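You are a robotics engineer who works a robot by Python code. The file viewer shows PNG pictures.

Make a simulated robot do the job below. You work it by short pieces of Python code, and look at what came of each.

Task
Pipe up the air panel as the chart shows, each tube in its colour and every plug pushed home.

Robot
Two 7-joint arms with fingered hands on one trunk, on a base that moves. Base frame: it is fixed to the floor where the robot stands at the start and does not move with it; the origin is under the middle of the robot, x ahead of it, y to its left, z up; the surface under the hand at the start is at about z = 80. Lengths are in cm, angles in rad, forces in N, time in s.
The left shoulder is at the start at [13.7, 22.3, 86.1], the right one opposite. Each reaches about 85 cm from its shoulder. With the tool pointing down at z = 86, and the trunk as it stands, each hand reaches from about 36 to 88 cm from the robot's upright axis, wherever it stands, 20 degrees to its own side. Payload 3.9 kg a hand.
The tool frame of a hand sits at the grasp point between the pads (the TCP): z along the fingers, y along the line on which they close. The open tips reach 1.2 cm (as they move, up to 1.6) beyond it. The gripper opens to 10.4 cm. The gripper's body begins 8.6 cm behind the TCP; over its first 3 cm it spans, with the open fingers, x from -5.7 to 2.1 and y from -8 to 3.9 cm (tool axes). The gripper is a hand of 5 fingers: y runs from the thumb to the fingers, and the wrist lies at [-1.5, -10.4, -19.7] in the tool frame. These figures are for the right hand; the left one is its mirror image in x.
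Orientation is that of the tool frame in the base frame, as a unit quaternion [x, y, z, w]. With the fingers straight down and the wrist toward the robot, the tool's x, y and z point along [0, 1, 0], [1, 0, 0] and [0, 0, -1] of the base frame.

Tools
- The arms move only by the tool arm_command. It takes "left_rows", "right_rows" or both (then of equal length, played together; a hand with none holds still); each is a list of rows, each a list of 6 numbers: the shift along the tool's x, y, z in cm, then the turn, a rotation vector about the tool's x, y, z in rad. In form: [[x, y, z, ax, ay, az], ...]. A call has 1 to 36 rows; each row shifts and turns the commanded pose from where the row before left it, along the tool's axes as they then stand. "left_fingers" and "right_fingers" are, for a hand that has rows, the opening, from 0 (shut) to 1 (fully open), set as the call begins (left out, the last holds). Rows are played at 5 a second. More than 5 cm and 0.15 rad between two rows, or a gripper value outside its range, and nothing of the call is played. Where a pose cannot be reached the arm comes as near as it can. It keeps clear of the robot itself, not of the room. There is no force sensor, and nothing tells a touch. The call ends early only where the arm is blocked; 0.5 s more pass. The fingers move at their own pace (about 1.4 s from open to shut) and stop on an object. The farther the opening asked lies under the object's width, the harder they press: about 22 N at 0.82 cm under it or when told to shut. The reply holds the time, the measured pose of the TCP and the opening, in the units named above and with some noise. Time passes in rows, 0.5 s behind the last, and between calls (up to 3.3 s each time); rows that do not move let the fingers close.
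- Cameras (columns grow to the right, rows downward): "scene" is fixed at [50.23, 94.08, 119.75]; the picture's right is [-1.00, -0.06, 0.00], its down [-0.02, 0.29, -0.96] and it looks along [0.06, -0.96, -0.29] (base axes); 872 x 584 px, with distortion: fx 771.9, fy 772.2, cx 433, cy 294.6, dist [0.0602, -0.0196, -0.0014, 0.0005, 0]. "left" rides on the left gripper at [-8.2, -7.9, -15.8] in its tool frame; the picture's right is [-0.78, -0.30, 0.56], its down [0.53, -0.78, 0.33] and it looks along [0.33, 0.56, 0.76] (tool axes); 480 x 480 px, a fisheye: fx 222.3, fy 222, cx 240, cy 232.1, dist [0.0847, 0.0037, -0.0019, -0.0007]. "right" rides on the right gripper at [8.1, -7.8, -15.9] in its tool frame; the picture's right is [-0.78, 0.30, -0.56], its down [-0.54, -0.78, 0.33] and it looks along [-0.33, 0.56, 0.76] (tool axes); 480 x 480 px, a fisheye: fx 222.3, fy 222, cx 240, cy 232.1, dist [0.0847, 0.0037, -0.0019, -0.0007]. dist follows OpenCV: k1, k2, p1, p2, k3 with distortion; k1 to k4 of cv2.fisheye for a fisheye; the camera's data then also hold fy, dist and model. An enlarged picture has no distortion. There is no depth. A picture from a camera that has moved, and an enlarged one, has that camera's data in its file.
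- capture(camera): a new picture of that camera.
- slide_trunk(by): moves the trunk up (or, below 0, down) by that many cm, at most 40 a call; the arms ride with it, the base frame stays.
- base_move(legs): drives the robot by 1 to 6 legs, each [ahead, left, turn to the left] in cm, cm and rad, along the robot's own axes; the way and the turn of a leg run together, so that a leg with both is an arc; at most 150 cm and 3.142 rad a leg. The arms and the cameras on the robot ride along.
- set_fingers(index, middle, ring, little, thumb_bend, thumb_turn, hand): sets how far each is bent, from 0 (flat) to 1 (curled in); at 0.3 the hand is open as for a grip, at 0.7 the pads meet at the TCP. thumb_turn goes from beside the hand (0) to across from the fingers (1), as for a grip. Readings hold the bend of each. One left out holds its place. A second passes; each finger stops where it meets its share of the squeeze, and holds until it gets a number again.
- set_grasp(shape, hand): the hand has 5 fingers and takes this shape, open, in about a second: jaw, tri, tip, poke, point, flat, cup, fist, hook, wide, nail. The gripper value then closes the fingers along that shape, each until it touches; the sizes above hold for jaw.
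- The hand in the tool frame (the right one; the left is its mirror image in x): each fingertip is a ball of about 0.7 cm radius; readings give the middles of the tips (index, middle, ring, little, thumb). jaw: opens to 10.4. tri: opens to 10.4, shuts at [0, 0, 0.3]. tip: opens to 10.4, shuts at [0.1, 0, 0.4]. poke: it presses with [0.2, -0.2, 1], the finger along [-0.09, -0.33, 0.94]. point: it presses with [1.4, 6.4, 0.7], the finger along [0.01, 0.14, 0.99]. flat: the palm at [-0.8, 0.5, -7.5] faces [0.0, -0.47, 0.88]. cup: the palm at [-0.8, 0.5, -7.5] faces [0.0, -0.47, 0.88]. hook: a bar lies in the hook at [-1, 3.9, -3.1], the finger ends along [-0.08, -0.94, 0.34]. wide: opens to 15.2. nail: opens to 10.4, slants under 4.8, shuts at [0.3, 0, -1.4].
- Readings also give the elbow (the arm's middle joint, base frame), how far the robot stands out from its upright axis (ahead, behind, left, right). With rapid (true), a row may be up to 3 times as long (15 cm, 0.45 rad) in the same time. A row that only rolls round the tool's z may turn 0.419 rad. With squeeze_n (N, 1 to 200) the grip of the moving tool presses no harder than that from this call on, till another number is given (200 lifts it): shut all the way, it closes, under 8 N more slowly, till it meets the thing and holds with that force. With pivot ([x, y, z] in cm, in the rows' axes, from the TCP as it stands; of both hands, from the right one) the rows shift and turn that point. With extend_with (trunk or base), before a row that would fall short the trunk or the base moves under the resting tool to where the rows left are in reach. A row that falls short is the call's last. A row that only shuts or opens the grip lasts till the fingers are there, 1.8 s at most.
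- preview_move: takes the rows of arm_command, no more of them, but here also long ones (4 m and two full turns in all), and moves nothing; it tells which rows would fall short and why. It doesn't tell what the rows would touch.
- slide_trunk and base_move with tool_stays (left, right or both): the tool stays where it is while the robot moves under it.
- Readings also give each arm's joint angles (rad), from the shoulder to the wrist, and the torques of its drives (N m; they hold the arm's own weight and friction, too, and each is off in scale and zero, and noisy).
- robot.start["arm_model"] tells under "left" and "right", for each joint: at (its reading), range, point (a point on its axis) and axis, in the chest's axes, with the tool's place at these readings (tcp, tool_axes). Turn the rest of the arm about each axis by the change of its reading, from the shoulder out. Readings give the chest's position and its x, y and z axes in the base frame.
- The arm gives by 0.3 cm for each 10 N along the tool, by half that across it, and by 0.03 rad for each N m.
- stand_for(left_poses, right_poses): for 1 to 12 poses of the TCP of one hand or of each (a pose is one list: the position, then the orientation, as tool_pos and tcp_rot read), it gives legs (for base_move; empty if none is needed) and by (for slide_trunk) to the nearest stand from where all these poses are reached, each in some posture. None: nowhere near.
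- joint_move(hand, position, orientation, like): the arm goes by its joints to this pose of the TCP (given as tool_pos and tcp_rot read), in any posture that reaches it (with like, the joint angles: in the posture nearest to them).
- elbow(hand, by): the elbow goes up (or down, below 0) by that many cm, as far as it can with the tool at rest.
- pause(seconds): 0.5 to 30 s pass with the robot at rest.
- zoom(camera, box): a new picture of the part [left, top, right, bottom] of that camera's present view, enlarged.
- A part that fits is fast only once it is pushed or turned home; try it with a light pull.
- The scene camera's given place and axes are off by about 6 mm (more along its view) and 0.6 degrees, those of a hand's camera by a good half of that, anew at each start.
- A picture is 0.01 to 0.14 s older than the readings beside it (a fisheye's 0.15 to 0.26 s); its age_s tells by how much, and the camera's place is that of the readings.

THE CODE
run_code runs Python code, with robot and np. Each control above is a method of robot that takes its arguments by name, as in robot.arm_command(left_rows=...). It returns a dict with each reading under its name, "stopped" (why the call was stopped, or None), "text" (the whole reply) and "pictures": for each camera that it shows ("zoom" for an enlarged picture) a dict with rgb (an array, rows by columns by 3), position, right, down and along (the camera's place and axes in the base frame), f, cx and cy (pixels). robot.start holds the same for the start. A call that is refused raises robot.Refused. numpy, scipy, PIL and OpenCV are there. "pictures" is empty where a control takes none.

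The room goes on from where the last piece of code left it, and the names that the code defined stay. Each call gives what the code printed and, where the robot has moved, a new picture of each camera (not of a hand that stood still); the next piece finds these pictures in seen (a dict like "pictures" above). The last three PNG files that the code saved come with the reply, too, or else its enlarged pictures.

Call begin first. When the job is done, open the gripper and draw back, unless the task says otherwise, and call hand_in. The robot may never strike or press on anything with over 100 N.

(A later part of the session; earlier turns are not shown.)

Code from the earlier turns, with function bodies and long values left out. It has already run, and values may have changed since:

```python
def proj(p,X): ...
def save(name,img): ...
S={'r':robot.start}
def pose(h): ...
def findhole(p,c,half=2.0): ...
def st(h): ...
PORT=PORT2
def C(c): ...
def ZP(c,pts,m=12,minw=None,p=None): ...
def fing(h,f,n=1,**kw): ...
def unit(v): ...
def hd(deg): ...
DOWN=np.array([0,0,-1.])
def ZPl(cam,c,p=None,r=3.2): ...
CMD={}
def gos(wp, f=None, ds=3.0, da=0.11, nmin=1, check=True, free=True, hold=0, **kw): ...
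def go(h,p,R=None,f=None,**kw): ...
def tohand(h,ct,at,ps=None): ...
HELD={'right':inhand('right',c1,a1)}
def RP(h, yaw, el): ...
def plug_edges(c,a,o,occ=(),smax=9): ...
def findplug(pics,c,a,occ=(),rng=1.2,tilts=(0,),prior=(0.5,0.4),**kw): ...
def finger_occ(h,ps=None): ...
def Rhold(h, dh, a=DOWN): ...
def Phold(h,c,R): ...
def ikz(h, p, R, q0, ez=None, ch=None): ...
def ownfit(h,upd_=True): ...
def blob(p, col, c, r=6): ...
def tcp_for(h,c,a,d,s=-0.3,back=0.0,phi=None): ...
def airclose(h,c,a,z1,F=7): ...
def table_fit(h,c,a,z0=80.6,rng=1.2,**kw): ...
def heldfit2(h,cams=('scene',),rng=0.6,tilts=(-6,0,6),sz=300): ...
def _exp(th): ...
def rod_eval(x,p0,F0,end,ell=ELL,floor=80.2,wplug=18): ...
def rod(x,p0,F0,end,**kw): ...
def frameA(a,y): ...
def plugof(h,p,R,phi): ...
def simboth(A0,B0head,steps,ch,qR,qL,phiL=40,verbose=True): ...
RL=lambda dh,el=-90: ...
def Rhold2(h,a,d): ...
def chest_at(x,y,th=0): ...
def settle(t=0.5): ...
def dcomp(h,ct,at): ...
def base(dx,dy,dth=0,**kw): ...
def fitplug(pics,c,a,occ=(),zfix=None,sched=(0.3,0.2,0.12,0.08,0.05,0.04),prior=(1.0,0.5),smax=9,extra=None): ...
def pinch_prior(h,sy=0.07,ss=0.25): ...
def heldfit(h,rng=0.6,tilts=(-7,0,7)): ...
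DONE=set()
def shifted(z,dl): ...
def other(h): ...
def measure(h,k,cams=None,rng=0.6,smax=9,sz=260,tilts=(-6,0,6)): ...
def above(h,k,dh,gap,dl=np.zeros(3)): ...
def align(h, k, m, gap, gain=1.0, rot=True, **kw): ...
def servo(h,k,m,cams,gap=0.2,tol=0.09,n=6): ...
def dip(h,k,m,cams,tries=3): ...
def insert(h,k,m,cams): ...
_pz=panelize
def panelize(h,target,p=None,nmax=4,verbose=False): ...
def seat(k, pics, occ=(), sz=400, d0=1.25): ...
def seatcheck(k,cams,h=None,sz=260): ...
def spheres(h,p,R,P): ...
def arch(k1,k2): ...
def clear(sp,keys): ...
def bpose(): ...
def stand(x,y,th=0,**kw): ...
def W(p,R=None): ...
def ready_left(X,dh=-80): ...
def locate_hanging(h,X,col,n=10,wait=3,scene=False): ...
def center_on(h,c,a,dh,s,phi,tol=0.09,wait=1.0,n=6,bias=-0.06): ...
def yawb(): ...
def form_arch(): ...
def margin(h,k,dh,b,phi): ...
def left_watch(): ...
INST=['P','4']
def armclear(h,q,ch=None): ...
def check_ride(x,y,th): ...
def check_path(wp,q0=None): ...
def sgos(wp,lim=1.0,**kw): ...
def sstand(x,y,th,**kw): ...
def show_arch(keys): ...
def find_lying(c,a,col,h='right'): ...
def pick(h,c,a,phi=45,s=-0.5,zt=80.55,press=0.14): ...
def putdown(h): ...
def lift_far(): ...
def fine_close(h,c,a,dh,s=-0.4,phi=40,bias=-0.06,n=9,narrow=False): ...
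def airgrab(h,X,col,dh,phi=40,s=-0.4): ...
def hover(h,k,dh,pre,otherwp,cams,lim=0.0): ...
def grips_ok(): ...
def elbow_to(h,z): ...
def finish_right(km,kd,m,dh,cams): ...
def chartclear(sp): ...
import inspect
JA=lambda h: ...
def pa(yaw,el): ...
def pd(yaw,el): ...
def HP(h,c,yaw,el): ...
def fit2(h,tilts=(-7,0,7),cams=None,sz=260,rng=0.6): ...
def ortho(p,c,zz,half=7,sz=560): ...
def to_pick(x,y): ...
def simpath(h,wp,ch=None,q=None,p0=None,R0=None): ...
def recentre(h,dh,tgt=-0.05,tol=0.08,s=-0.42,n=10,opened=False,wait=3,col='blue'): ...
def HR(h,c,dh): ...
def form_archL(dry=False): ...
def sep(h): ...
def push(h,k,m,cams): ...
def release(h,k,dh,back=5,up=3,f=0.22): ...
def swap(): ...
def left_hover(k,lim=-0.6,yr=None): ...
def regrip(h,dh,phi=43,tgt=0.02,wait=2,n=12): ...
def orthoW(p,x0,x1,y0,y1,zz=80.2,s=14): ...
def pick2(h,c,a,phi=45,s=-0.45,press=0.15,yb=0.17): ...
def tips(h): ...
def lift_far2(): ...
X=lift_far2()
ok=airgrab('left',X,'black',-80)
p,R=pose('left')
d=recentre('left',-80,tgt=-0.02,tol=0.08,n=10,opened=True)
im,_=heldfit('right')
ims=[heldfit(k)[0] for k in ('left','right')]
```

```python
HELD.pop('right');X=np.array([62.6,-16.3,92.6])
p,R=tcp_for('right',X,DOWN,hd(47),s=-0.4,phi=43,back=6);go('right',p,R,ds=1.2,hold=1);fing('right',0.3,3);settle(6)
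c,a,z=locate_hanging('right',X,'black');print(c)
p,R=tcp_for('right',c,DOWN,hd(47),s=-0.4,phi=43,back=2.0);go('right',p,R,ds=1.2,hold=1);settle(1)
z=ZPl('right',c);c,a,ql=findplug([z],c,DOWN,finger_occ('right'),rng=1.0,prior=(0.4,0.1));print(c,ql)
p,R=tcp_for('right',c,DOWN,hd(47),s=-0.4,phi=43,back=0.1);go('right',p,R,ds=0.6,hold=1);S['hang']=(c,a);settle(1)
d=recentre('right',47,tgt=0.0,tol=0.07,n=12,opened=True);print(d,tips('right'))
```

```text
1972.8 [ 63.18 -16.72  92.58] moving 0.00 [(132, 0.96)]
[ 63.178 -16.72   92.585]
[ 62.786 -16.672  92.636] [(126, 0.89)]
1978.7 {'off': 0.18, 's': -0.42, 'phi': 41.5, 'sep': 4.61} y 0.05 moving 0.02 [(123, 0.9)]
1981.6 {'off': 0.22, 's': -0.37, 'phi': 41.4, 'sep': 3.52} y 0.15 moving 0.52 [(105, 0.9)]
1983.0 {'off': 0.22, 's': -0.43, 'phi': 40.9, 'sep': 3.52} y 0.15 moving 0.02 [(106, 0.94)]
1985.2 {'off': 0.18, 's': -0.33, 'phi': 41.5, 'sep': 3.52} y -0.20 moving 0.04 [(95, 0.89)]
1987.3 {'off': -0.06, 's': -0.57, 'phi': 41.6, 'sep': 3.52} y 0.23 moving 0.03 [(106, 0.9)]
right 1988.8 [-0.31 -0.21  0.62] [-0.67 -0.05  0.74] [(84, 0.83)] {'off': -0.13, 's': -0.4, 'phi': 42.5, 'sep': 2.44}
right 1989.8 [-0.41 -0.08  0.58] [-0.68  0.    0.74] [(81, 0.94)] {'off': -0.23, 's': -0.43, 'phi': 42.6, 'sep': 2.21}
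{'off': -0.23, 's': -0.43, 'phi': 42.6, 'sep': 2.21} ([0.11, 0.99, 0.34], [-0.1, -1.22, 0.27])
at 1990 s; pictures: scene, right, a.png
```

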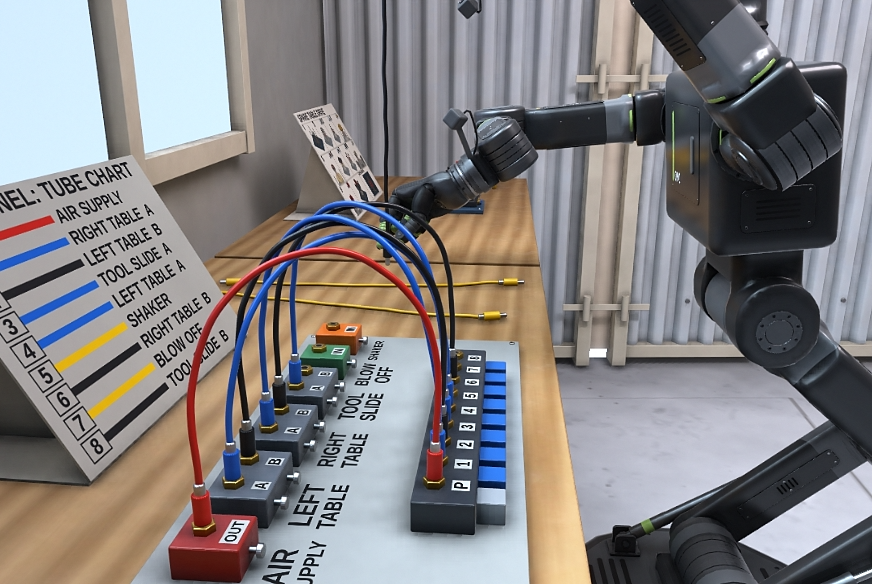

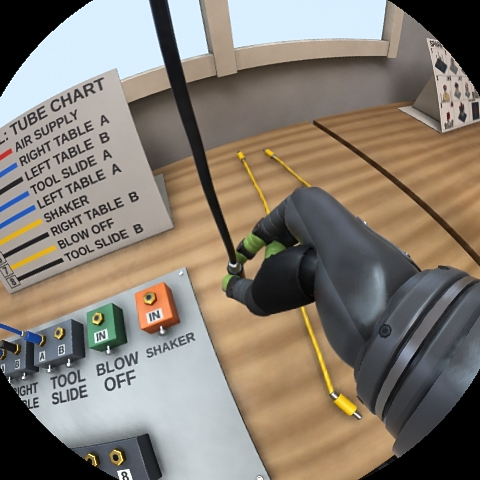

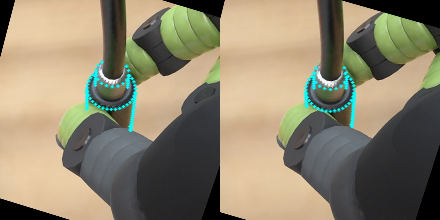

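```python
for i in range(3):
    d=regrip('right',47,tgt=0.04,wait=1);print(d,tips('right'))
    if d is None or -0.11<=d['off']<=0.1: break
im,_=heldfit('left');save('b.png',im);print(tips('left'))
```

```text
1994.6 {'off': -0.07, 's': -0.75, 'phi': 41.5, 'sep': 4.7} y -0.19 moving 0.02 [(113, 0.9)]
1997.2 {'off': 0.1, 's': -0.46, 'phi': 41.5, 'sep': 3.54} y -0.11 moving 0.14 [(97, 0.89)]
1998.6 {'off': 0.07, 's': -0.42, 'phi': 40.9, 'sep': 3.54} y -0.15 moving 0.03 [(97, 0.91)]
right 2000.1 [-0.19 -0.19  0.87] [-0.66  0.03  0.75] [(87, 0.91)] {'off': 0.12, 's': -0.49, 'phi': 41.0, 'sep': 2.4}
right 2001.0 [-0.18 -0.16  0.85] [-0.65  0.04  0.76] [(84, 0.87)] {'off': 0.1, 's': -0.47, 'phi': 40.8, 'sep': 2.28}
{'off': 0.1, 's': -0.47, 'phi': 40.8, 'sep': 2.28} ([0.06, 0.95, 0.32], [-0.02, -1.33, 0.19])
left 2001.0 [ 0.03 -0.04  0.87] [0.61 0.08 0.79] [(77, 0.75)] {'off': 0.21, 's': -0.41, 'phi': 37.8, 'sep': 2.21}
([-0.13, 1.02, 0.41], [-0.02, -1.19, 0.21])
at 2001 s; pictures: scene, right, a.png, b.png
```

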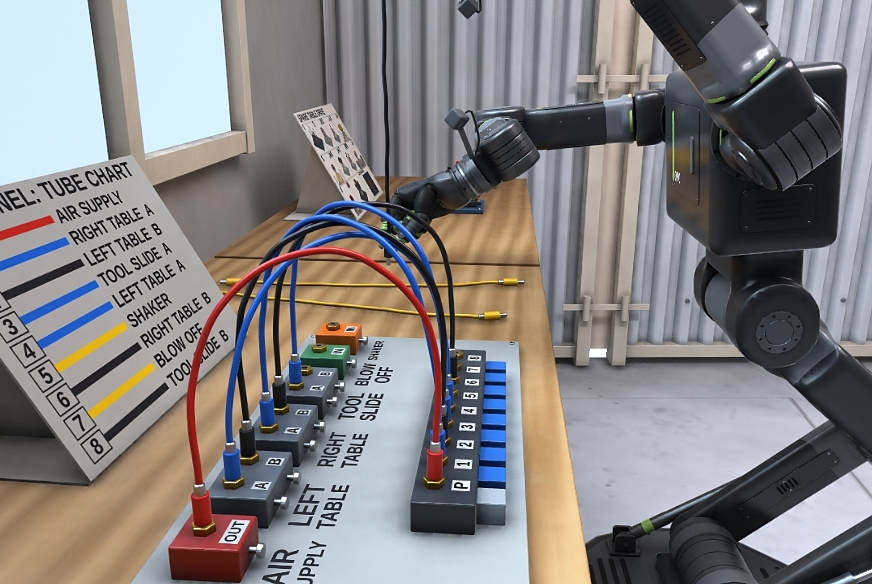

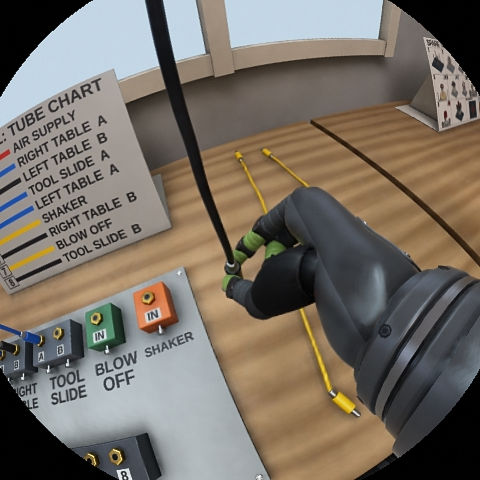

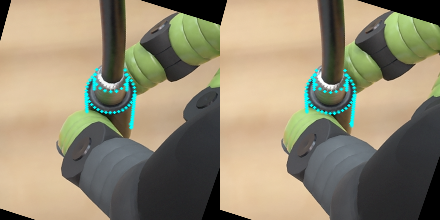

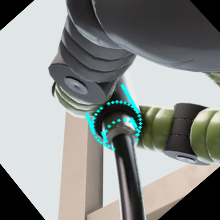

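```python
form_archL();grips_ok();print(tips('left'),tips('right'))
for b in [(9.5,-28,0.5),(10,-30,0.5),(9,-30,0.5)]: print(b,margin('left','8',-3,b,39),margin('right','TB',112,b,42))
```

```text
right [ 72.84 -34.82 113.01] z [-0.049  0.654 -0.755] y [ 0.999  0.034 -0.035] w 0.95 q [1.775, 0.6, -1.161, 1.264, 1.593, -1.148, 0.895]
left [ 62.72 -14.75 112.95] z [ 0.125 -0.597 -0.793] y [ 0.946  0.313 -0.086] w 0.86 q [1.874, 0.78, -1.225, 1.836, 1.335, -1.356, 1.651]
left 2011.0 [ 0.34 -0.04  0.56] [0.75 0.05 0.66] [(84, 0.89)] {'off': -0.16, 's': -0.38, 'phi': 48.3, 'sep': 2.13}
right 2011.0 [-0.08 -0.05  0.7 ] [-0.62 -0.04  0.78] [(78, 0.88)] {'off': 0.08, 's': -0.3, 'phi': 38.5, 'sep': 2.18}
([-0.1, 0.96, 0.42], [0.23, -1.17, 0.21]) ([0.24, 1.0, 0.43], [0.12, -1.18, 0.16])
(9.5, -28, 0.5) 0.18 0.43
(10, -30, 0.5) 0.22 0.35
(9, -30, 0.5) 0.23 0.28
at 2011 s; pictures: scene, right, left, b.png
```

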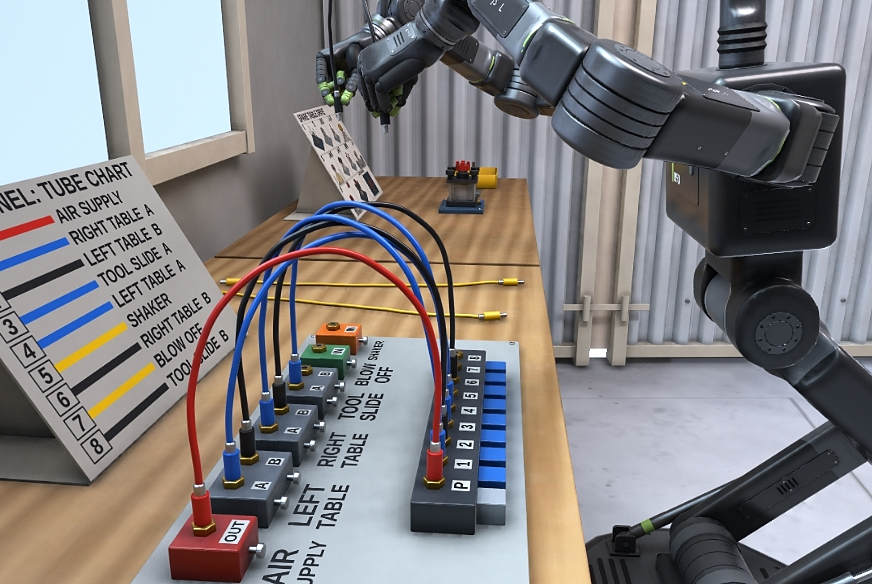

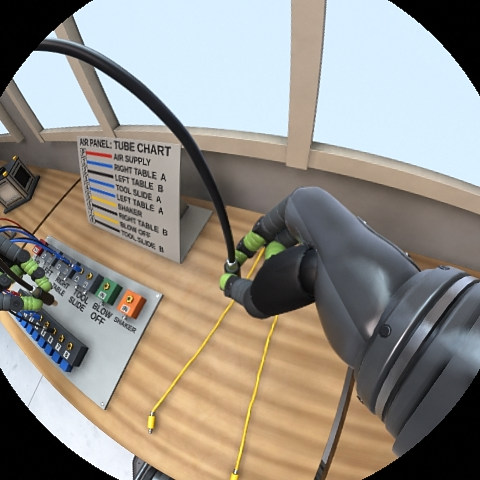

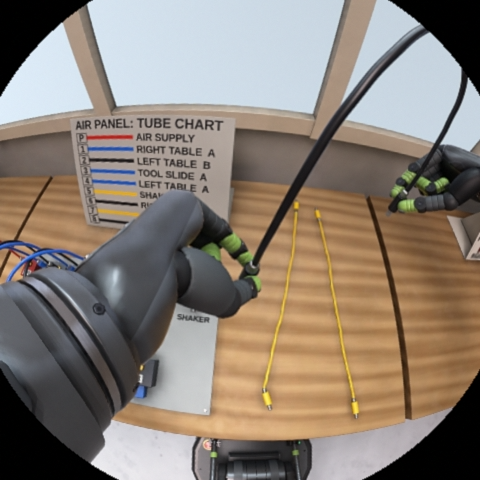

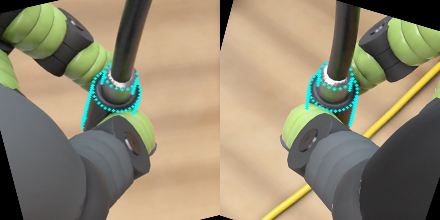

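```python
sstand(9.5,-30,0.5);print(S['r']['right_elbow'])
m=left_hover('8')
```

```text
ride clear (11.7, 'ix', '6', 'left', np.float64(1.0))
base [9.5, -30.33, 0.504] []
[56.6, -49.03, 113.95]
clear (3.4, 'ix', '6', 'left', (np.float64(52.0), np.float64(4.0), np.float64(89.0)))
left [51.84  4.28 89.18] z [ 0.741 -0.082 -0.666] y [ 0.058  0.997 -0.057] w 0.88 q [1.395, 0.623, -1.548, 2.114, 0.333, -1.665, 2.766]
right [ 70.08  -9.74 100.06] z [-0.231  0.577 -0.783] y [0.905 0.422 0.044] w 0.95 q [1.552, 0.773, -1.265, 1.595, 1.276, -0.883, 1.141]
2019.4 tip-port [ 0.23 -0.18  1.47] axis [ 0.011 -0.049 -0.999] [(116, 0.85), (82, 0.85)] {'off': -0.03, 's': -0.33, 'phi': 47.3, 'sep': 2.22}
at 2020 s; pictures: scene, right, left, a.png
```

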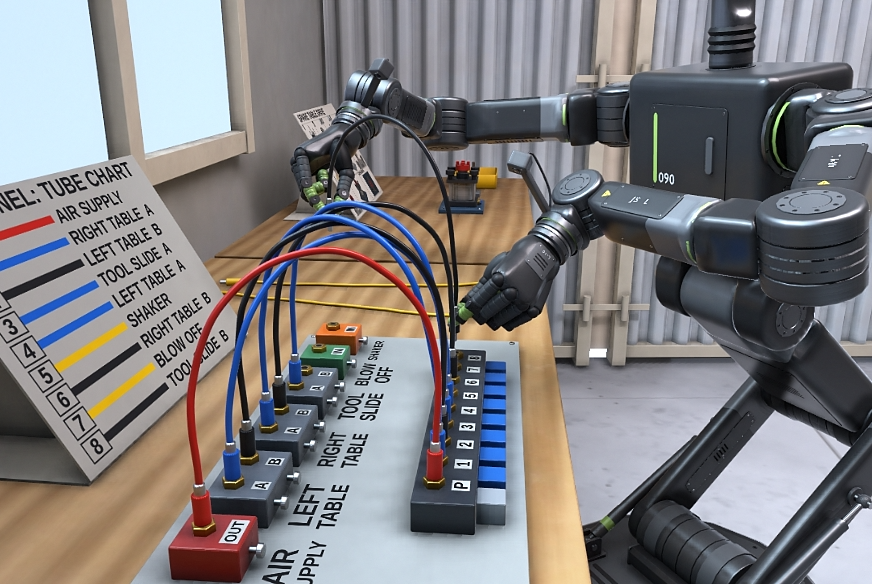

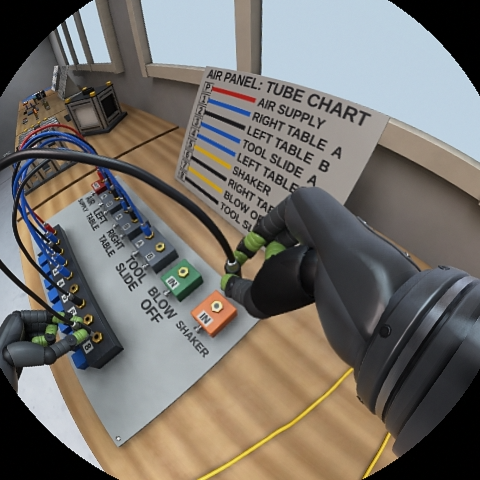

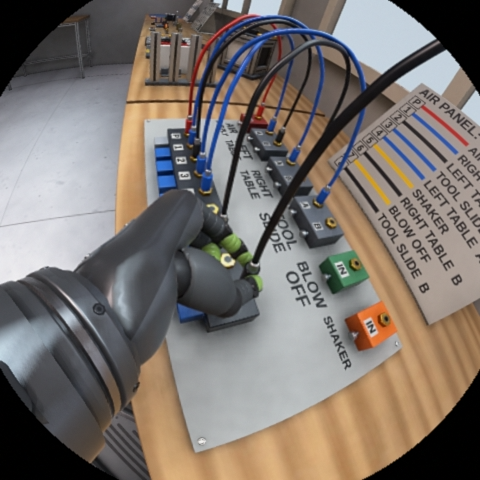

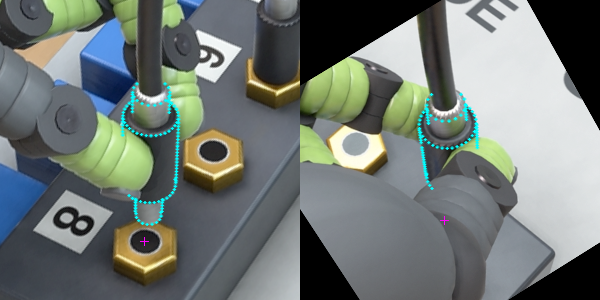

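```python
m,ok=insert('left','8',m,['right','left'])
```

```text
reached within [-0.01  0.21  0.06]
2021.1 tip-port [-0.08  0.16  0.38] axis [ 0.003  0.004 -1.   ] [(112, 0.88), (82, 0.82)] {'off': -0.14, 's': -0.47, 'phi': 47.0, 'sep': 2.22}
2022.3 tip-port [ 0.05 -0.01  0.25] axis [ 0.008  0.007 -1.   ] [(112, 0.92), (82, 0.84)] {'off': -0.13, 's': -0.44, 'phi': 46.7, 'sep': 2.22}
2024.5 tip-port [-0.04 -0.08 -0.32] axis [ 0.03  -0.006 -1.   ] [(98, 0.9), (84, 0.94)] {'off': 0.02, 's': -0.31, 'phi': 45.7, 'sep': 2.22}
8 depth 1.24 [-0.015 -0.018 -1.   ] [(93, 0.89), (81, 0.86)]
   lag [-0.1   0.06  0.82] sep 2.13
HOME
at 2028 s; pictures: scene, left, a.png
```

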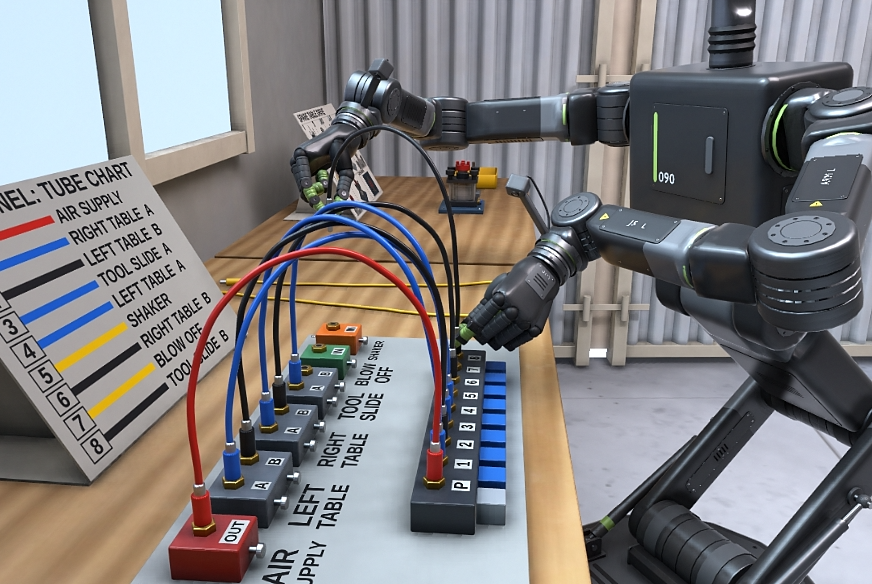

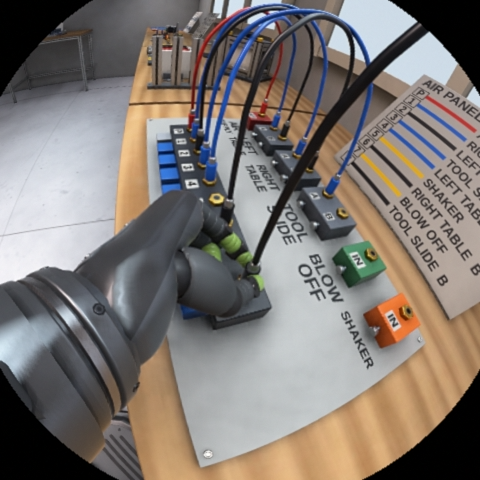

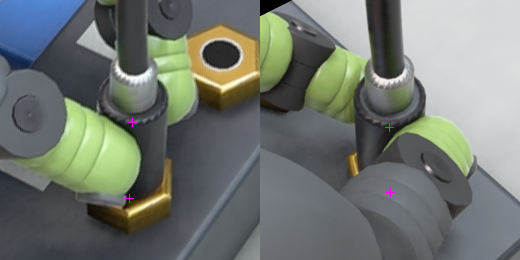

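```python
release('left','8',-3,back=7,up=5,f=0.2);settle();d,im=seatcheck('8',['right','left']);save('c.png',im);assert d>1.22
elbow_to('right',110);left_watch()
sgos({'right':[(np.array([70,-2,100.]),None)]},ds=1.5)
stand(10,-24,0.5,tool_stays='right');grips_ok()
m=hover('right','TB',112,[([70,7,94],None)],None,['left','scene','right'])
```

```text
8 depth 1.30 [ 0.016  0.012 -1.   ] [(115, 0.95), (112, 0.86)]
right elbow [56.0, -55.05, 109.83] [1.651, 0.791, -1.408, 1.593, 1.328, -0.81, 1.169]
clear (15.2, 'ix', '3', 'right', (np.float64(70.0), np.float64(-2.0), np.float64(100.0)))
base [9.9, -24.13, 0.505] []
right 2041.5 [-0.32 -0.14  0.49] [-0.66 -0.03  0.75] [(77, 0.92)] {'off': -0.23, 's': -0.3, 'phi': 41.3, 'sep': 2.23}
clear (2.5, 'ix', '3', 'right', (np.float64(70.0), np.float64(10.0), np.float64(89.0)))
left [39.64 17.2  99.09] z [ 0.581 -0.282 -0.764] y [0.438 0.899 0.   ] w 2.12 q [1.545, 1.293, -1.297, 2.429, 0.852, -1.243, 2.084]
right [69.94 10.39 89.23] z [-0.23  0.62 -0.75] y [0.926 0.377 0.028] w 0.88 q [1.471, 0.38, -1.454, 1.208, 1.058, -0.628, 1.351]
2045.2 tip-port [-0.07  0.28  1.48] axis [-0.011  0.025 -1.   ] [(118, 0.97), (122, 0.91), (81, 0.83)] {'off': 0.02, 's': -0.42, 'phi': 39.8, 'sep': 2.23}
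at 2045 s; pictures: scene, right, left, c.png, b.png, a.png
```

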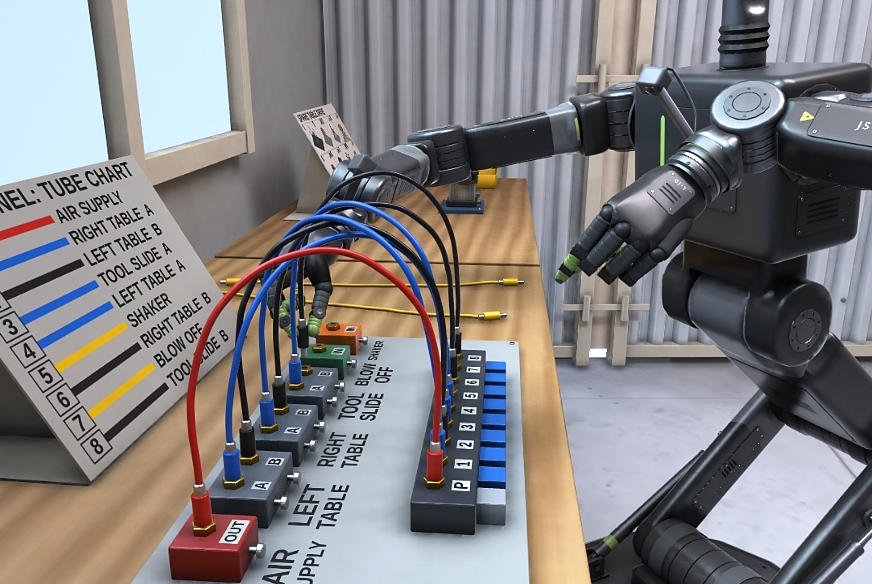

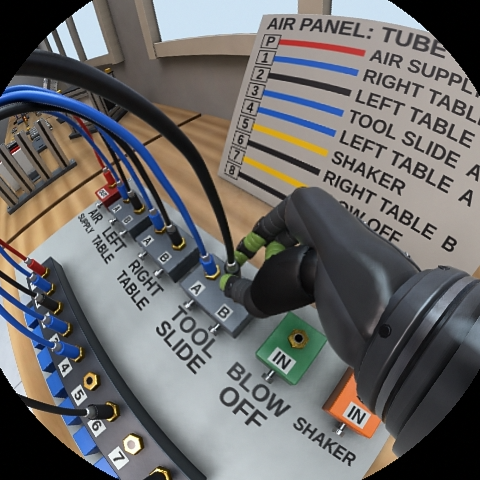

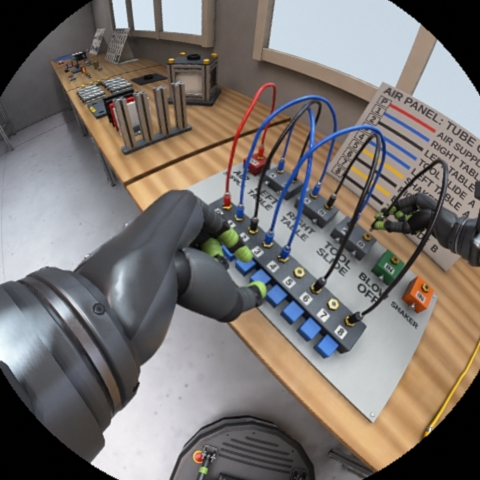

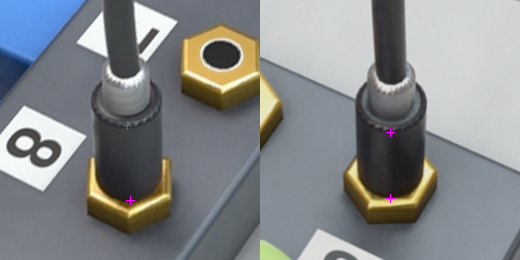

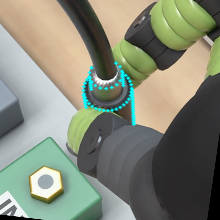

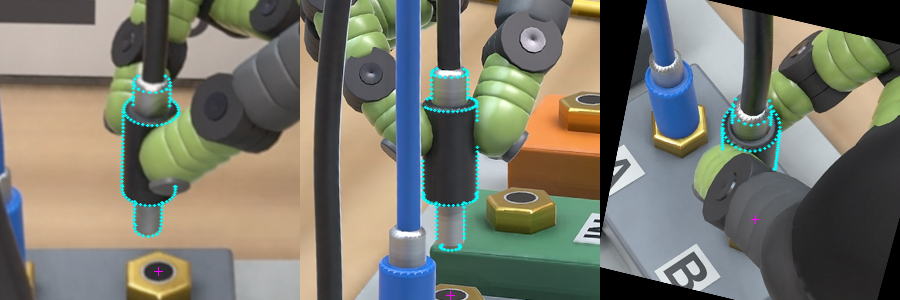

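```python
ok=finish_right('8','TB',m,112,['left','scene','right']);print(ok,INST)
```

```text
reached within [ 0.16  0.16 -0.01]
2046.8 tip-port [0.02 0.09 0.39] axis [-0.01   0.027 -1.   ] [(110, 0.96), (123, 0.9), (67, 0.76)] {'off': -0.02, 's': -0.43, 'phi': 39.8, 'sep': 2.23}
2048.0 tip-port [0.03 0.03 0.2 ] axis [-0.013  0.03  -0.999] [(109, 0.96), (123, 0.89), (69, 0.83)] {'off': 0.08, 's': -0.48, 'phi': 39.5, 'sep': 2.23}
2050.0 tip-port [-0.01 -0.03 -0.37] axis [-0.031  0.015 -0.999] [(94, 0.98), (95, 0.84), (66, 0.86)] {'off': -0.01, 's': -0.49, 'phi': 40.1, 'sep': 2.23}
TB depth 1.31 [-0.043 -0.012 -0.999] [(89, 0.97), (80, 0.9)]
   lag [0.11 0.09 0.78] sep 2.17
HOME
clear (7.0, 'ix', '8', 'right', (np.float64(72.0), np.float64(2.0), np.float64(91.0)))
TB depth 1.36 [-0.035 -0.009 -0.999] [(116, 0.97), (116, 0.96)]
8 depth 1.35 [ 0.013  0.005 -1.   ] [(111, 0.91), (115, 0.93)]
True ['P', '4', '2', '1', '6', '3', '8']
at 2061 s; pictures: scene, right, a.png
```

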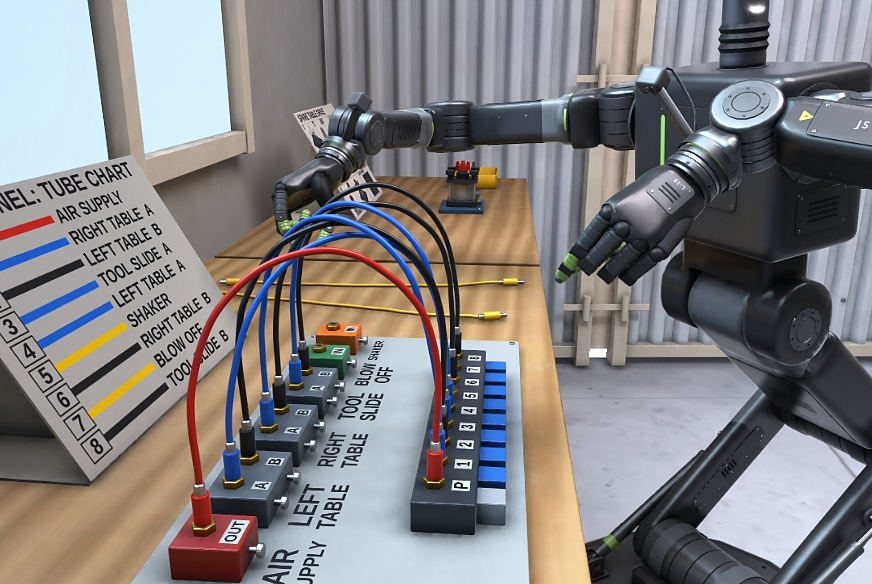

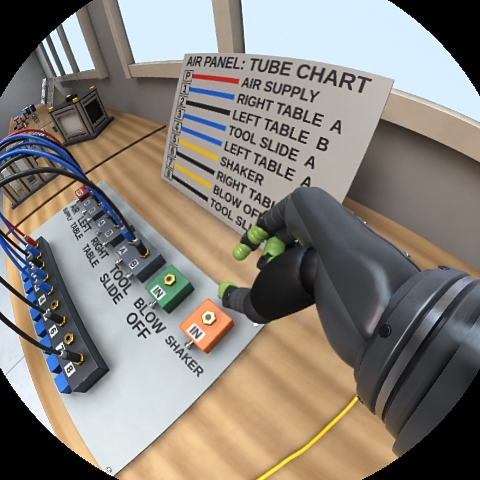

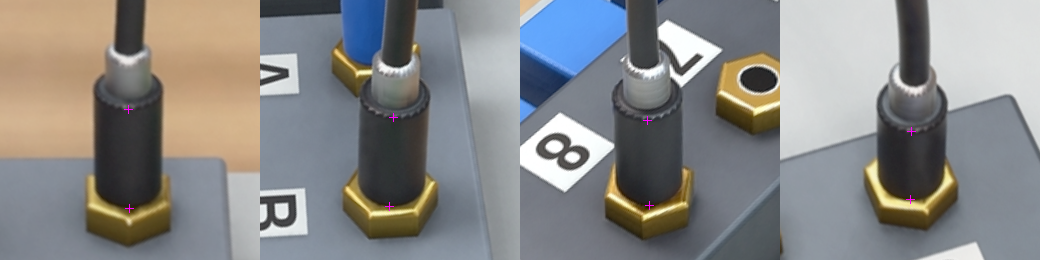

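```python
_pz0=_pz
def plugref(h,p,target,nmax=3,rmax=12):
    out=[];occ=finger_occ('left')+finger_occ('right')
    for k in [k for k in sorted(DONE,key=lambda k:np.linalg.norm(PORT[k]-target)) if np.linalg.norm(PORT[k]-target)<rmax and np.linalg.norm(proj(p,PORT[k])-[240,232])<205][:nmax]:
        c0=PORT[k]+[0,0,1.28];z=ZPl(h,c0,p)
        c,a,ql=findplug([z],c0,DOWN,occ,rng=0.4,prior=(0.3,0.05),smax=1.35)
        tipc=c+1.28*a  # where the axis meets the port's mouth
        if ql[0][0]*ql[0][1]>88 and np.linalg.norm(tipc-PORT[k])<0.6: out.append((k,tipc,unit(tipc-z['position'])))
    return out
def _pz(h,target,p=None,nmax=4,verbose=False,holes=True,plugs=True):
    p=p or C(h);ks=[k for k in sorted(PORT,key=lambda k:np.linalg.norm(PORT[k]-target)) if k not in DONE and np.linalg.norm(proj(p,PORT[k])-[240,232])<200][:nmax] if holes else []
    A=np.eye(3)/0.25**2;b=np.zeros(3);ds=[]
    for k in ks:
        z=ZP(h,[PORT[k]+[1.5,1.5,0],PORT[k]-[1.5,1.5,0],PORT[k]+[1.5,-1.5,0],PORT[k]+[-1.5,1.5,0]],16,p=p)
        X,s,rad,e,v=findhole(z,PORT[k],1.3)
        if s>0.2 and 0.37<rad<0.45 and e<0.015 and np.linalg.norm(X-PORT[k])<0.6:
            d=unit(X-z['position']);M=(np.eye(3)-np.outer(d,d))/(0.02+0.002*np.linalg.norm(PORT[k]-target))**2;A+=M;b+=M@(PORT[k]-X);ds.append(k)
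    if plugs:
        for k,X,d in plugref(h,p,target):
            M=(np.eye(3)-np.outer(d,d))/(0.04+0.002*np.linalg.norm(PORT[k]-target))**2;A+=M;b+=M@(PORT[k]-X);ds.append('*'+k)
    dl=np.linalg.solve(A,b)
    if verbose: print('  ',h,'shift',dl.round(2),ds)
    return dl,len(ds),p
for cam in ('left','right'):
    for k in ('7','5','BO'):
        p=C(cam);print(k);_pz(cam,PORT[k],p,verbose=True,plugs=False);_pz(cam,PORT[k],p,verbose=True,holes=False)
```

```text
7
   left shift [ 0.07 -0.11  0.07] ['BO', 'SH']
   left shift [ 0.15 -0.12  0.02] ['*6', '*8', '*4']
5
   left shift [ 0.06 -0.1   0.07] ['BO', 'SH']
   left shift [ 0.15 -0.13  0.06] ['*6', '*4', '*3']
BO
   left shift [ 0.11 -0.12  0.04] ['BO', 'SH']
   left shift [ 0.07 -0.12  0.09] ['*TB']
7
   right shift [ 0.07 -0.17  0.03] ['5', 'BO']
   right shift [-0.02 -0.03  0.02] ['*6', '*4']
5
   right shift [ 0.06 -0.17  0.03] ['5', 'BO']
   right shift [-0.02 -0.03  0.02] ['*6', '*4', '*3']
BO
   right shift [ 0.09 -0.17  0.04] ['BO', '5']
   right shift [ 0.07 -0.06 -0.  ] ['*TB', '*TA']
at 2061 s; pictures: 3937_zoom.png, 3938_zoom.png, 3939_zoom.png
```

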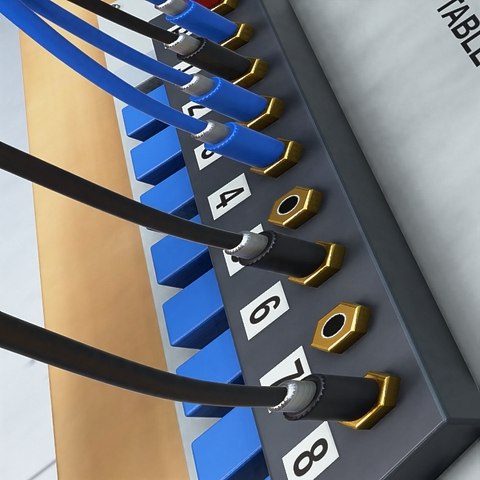

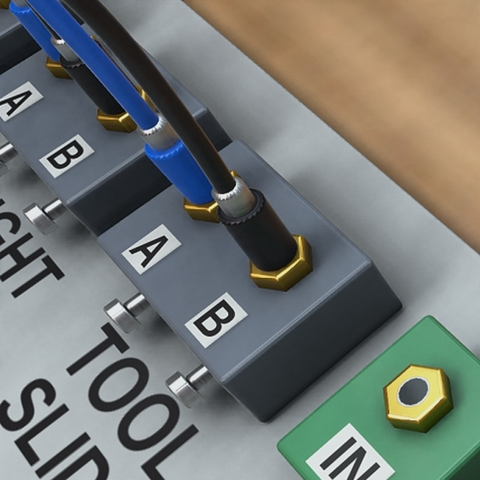

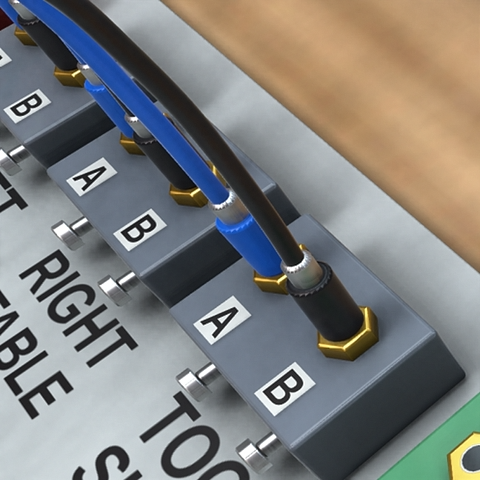

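```python
src=inspect.getsource(_pz).replace('(0.04+0.002','(0.07+0.002');exec(src)
to_pick(21,-14)
c,a=find_lying([93.9,-37.6,80.58],hd(4),'yellow');assert np.linalg.norm(c[:2]-[93.9,-37.6])<1.3
print(pick('right',c,a,press=0.2),tips('right'))
```

```text
clear (13.3, 'ix', '3', 'left', (np.float64(38.0), np.float64(19.0), np.float64(99.0)))
ride clear (10.1, 'ix', 'P', 'left', np.float64(1.0))
base [20.73, -13.83, 0.005] []
right [ 82.82 -39.48  99.88] z [ 0.632 -0.106 -0.767] y [0.167 0.986 0.001] w 2.38 q [1.567, 1.0, -1.25, 1.6, 1.627, -0.897, -1.079]
clear (44.9, 'ix', '8', 'right', (np.float64(84.0), np.float64(-39.0), np.float64(98.0)))
[ 93.973 -37.714  80.584] [0.998 0.07  0.001] [(133, 0.91)]
hover [ 93.673 -37.782  80.683] [ 0.997  0.079 -0.008] [(128, 0.94)]
down [-0.005 -0.021  0.061] [-0.291 -0.145  0.876] [(100, 0.88)] {'off': 0.08, 's': -0.56, 'phi': 44.4, 'sep': 3.75}
right 2081.7 [-0.03 -0.11  0.85] [-0.7  -0.03  0.71] [(82, 0.87)] {'off': 0.24, 's': -0.37, 'phi': 44.7, 'sep': 2.19}
{'off': 0.24, 's': -0.37, 'phi': 44.7, 'sep': 2.19} ([0.08, 0.96, 0.65], [0.06, -1.23, 0.34])
at 2082 s; pictures: scene, right, left, a.png
```

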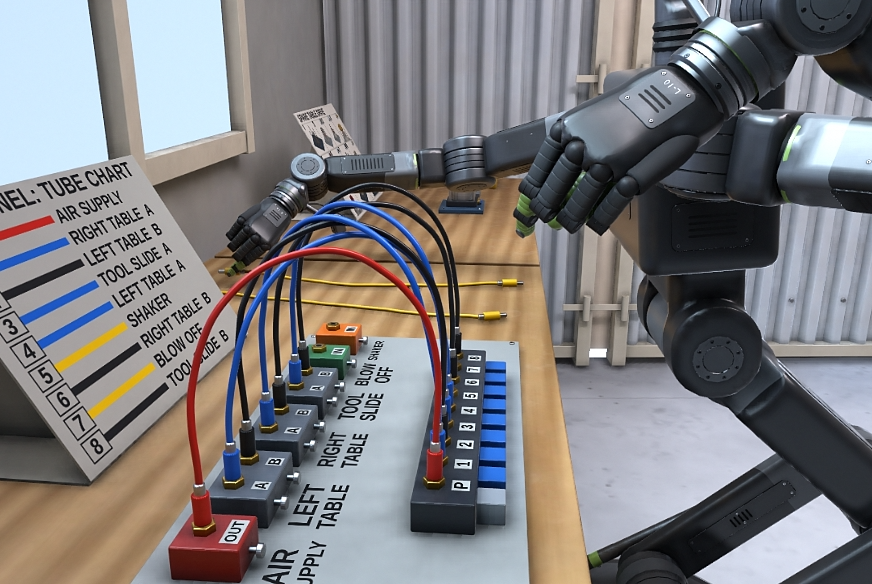

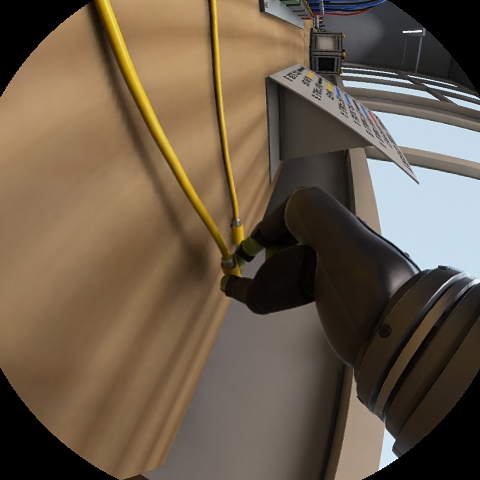

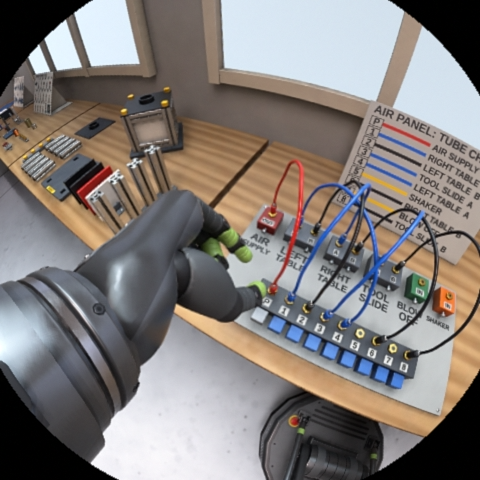

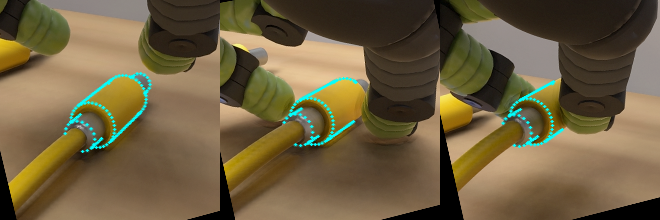

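```python
exec(inspect.getsource(lift_far).replace('min(y+11,-25)','min(y+11,-36)').replace('def lift_far','def lift_far3'))
_sw=inspect.getsource(swap).replace('if abs(bpose()[1]+25)>3: sstand(9,-25,0)','if abs(bpose()[1]+30)>3: sstand(9,-30,0)').replace('def swap','def swap3');exec(_sw)
def grabL(X,col):
    h='left';c,a,z=locate_hanging(h,np.array(X,float),col);assert np.linalg.norm(c-X)<5
    p,R=tcp_for(h,c,DOWN,hd(-80),s=-0.4,phi=40,back=2.5);go(h,p,R,f=0.3,ds=1.5,hold=1);settle();cs=c.copy()
    z=ZPl(h,c);c,a,ql=findplug([z],c,a,finger_occ(h),rng=1.0,prior=(0.4,0.1));print('near',c,ql)
    assert ql[0][0]*ql[0][1]>80 and np.linalg.norm(c-cs)<1.4
    p,R=tcp_for(h,c,DOWN,hd(-80),s=-0.4,phi=40,back=0.05);go(h,p,R,ds=0.8,hold=1);S['hang']=(c,a)
    return recentre(h,-80,tgt=0.0,tol=0.1,n=10,opened=True)
X=lift_far3();settle(6);im,_=heldfit('right');save('b.png',im)
d=grabL(X,'yellow');print(d,tips('left'),sep('right'))
```

```text
base [9.41, -36.26, -0.004] []
right [ 62.97 -46.24 143.12] z [ 0.799 -0.458  0.39 ] y [ 0.498  0.867 -0.001] w 0.11 q [1.878, 0.391, -0.871, 1.862, 0.251, -1.36, -0.871]
clear (5.2, 'ix', '8', 'left', (np.float64(48.0), np.float64(1.0), np.float64(105.0)))
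left [ 59.36 -32.84  95.18] z [ 0.111 -0.635 -0.765] y [ 0.985  0.175 -0.002] w 2.86 q [1.323, 0.745, -1.201, 2.131, 0.759, -1.166, 1.799]
right 2112.4 [ 0.11 -0.08  0.94] [-0.74 -0.01  0.67] [(78, 0.86)] {'off': 0.43, 's': -0.3, 'phi': 47.9, 'sep': 2.16}
2113.4 [ 61.58 -45.18  92.96] moving 0.07 [(136, 0.97)]
near [ 61.691 -45.299  92.871] [(128, 0.97)]
2118.9 {'off': -0.05, 's': -0.33, 'phi': 39.7, 'sep': 4.46} y 0.11 moving 0.02 [(125, 0.97)]
2122.0 {'off': 0.04, 's': -0.55, 'phi': 39.2, 'sep': 3.52} y 0.07 moving 0.25 [(103, 0.94)]
2124.1 {'off': 0.05, 's': -0.55, 'phi': 39.4, 'sep': 3.52} y 0.10 moving 0.00 [(104, 0.94)]
left 2125.8 [0.17 0.04 0.73] [ 0.64 -0.04  0.77] [(87, 0.97)] {'off': 0.03, 's': -0.37, 'phi': 39.9, 'sep': 2.34}
left 2127.0 [0.11 0.09 0.74] [ 0.63 -0.03  0.78] [(85, 1.0)] {'off': 0.08, 's': -0.34, 'phi': 39.0, 'sep': 2.18}
{'off': 0.08, 's': -0.34, 'phi': 39.0, 'sep': 2.18} ([-0.15, 1.15, 0.43], [0.01, -1.03, 0.28]) 2.16
at 2127 s; pictures: scene, right, left, b.png, a.png
```

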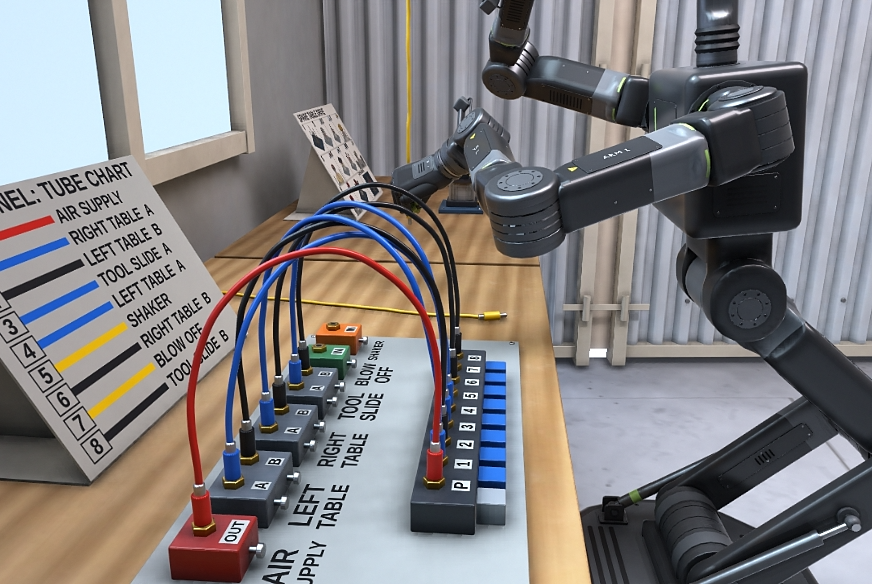

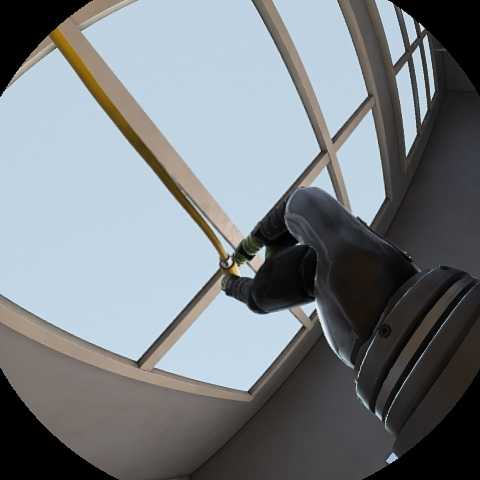

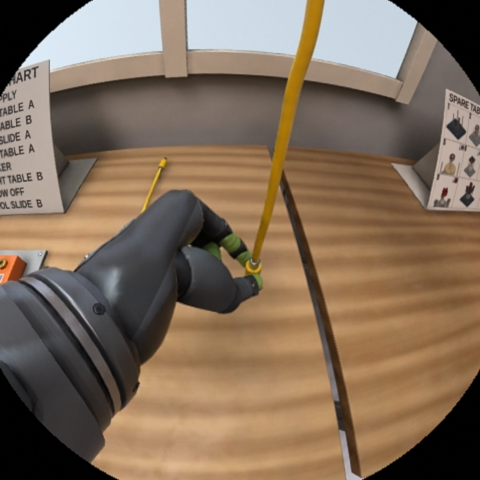

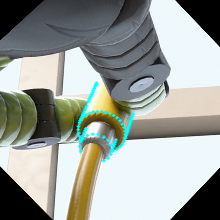

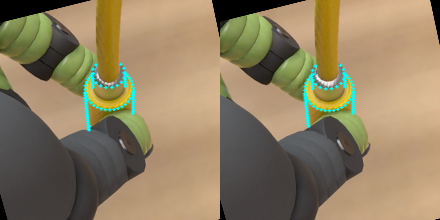

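```python
swap3();ims=[heldfit(k)[0] for k in ('left','right')];save('b.png',np.hstack(ims))
def right_fresh(col):
    h='right'
    if sep(h)>1.8:
        c,a=tohand(h,*HELD[h]);fing(h,0.3,2);del HELD[h]
        p,R=tcp_for(h,c,DOWN,hd(47),s=-0.4,phi=43,back=4);go(h,p,R,ds=1.0,hold=1)
    else:
        HELD.pop(h);c=tohand('left',*HELD['left'])[0]+[-0.4,-1.2,-50.3]
        p,R=tcp_for(h,c,DOWN,hd(47),s=-0.4,phi=43,back=6);go(h,p,R,ds=1.2,hold=1);fing(h,0.3,3)
    settle(5);c,a,z=locate_hanging(h,c,col)
    p,R=tcp_for(h,c,DOWN,hd(47),s=-0.4,phi=43,back=2.0);go(h,p,R,ds=1.2,hold=1);settle(1);cs=c
    z=ZPl(h,c);c,a,ql=findplug([z],c,DOWN,finger_occ(h),rng=1.0,prior=(0.4,0.1));print(c,ql);assert np.linalg.norm(c-cs)<1.5
    p,R=tcp_for(h,c,DOWN,hd(47),s=-0.4,phi=43,back=0.1);go(h,p,R,ds=0.6,hold=1);S['hang']=(c,a);settle(1)
    d=recentre(h,47,tgt=0.02,tol=0.07,n=12,opened=True);print(d,tips(h))
    for i in range(3):
        if d is None or -0.12<=d['off']<=0.1: break
        d=regrip(h,47,tgt=0.03,wait=1);print(d,tips(h))
    return d
```

```text
length 50.340398039110866
right [ 73.46 -46.43 113.16] z [-0.01   0.743 -0.669] y [0.999 0.029 0.018] w 0.03 q [1.34, 0.22, -0.176, 1.321, 0.925, -1.583, 0.717]
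left [ 63.41 -26.44 112.94] z [ 0.231 -0.586 -0.777] y [0.942 0.336 0.027] w 0.62 q [1.709, 0.744, -1.04, 1.929, 1.119, -1.438, 1.684]
2.02 2.19
ride clear (12.1, 'elbow', '8', 'left', np.float64(0.0))
base [8.56, -29.63, -0.0] []
right elbow [39.73, -70.88, 112.05] [1.726, 0.667, -1.166, 1.319, 1.66, -0.993, 0.888]
0 2.16 2.21
1 2.02 2.0700000000000003
2 2.02 2.0700000000000003
right [ 61.83 -21.96  93.61] z [ 0.514  0.534 -0.671] y [ 0.731 -0.682  0.018] w 0.09 q [1.499, 0.194, -1.548, 1.887, 0.384, -1.677, 2.644]
left [ 62.74 -20.81 142.68] z [0.291 0.828 0.48 ] y [ 0.947 -0.319 -0.024] w 0.61 q [2.562, 0.072, -1.923, 1.449, 0.539, -1.721, -0.321]
left 2152.9 [-0.23  0.06  0.9 ] [ 0.62 -0.03  0.79] [(77, 0.9)] {'off': 0.44, 's': -0.26, 'phi': 38.2, 'sep': 2.02}
right 2152.9 [ 0.44 -0.01  1.01] [-0.69 -0.01  0.72] [(89, 0.99)] {'off': 0.69, 's': -0.16, 'phi': 43.8, 'sep': 2.02}
at 2153 s; pictures: scene, right, left, b.png
```

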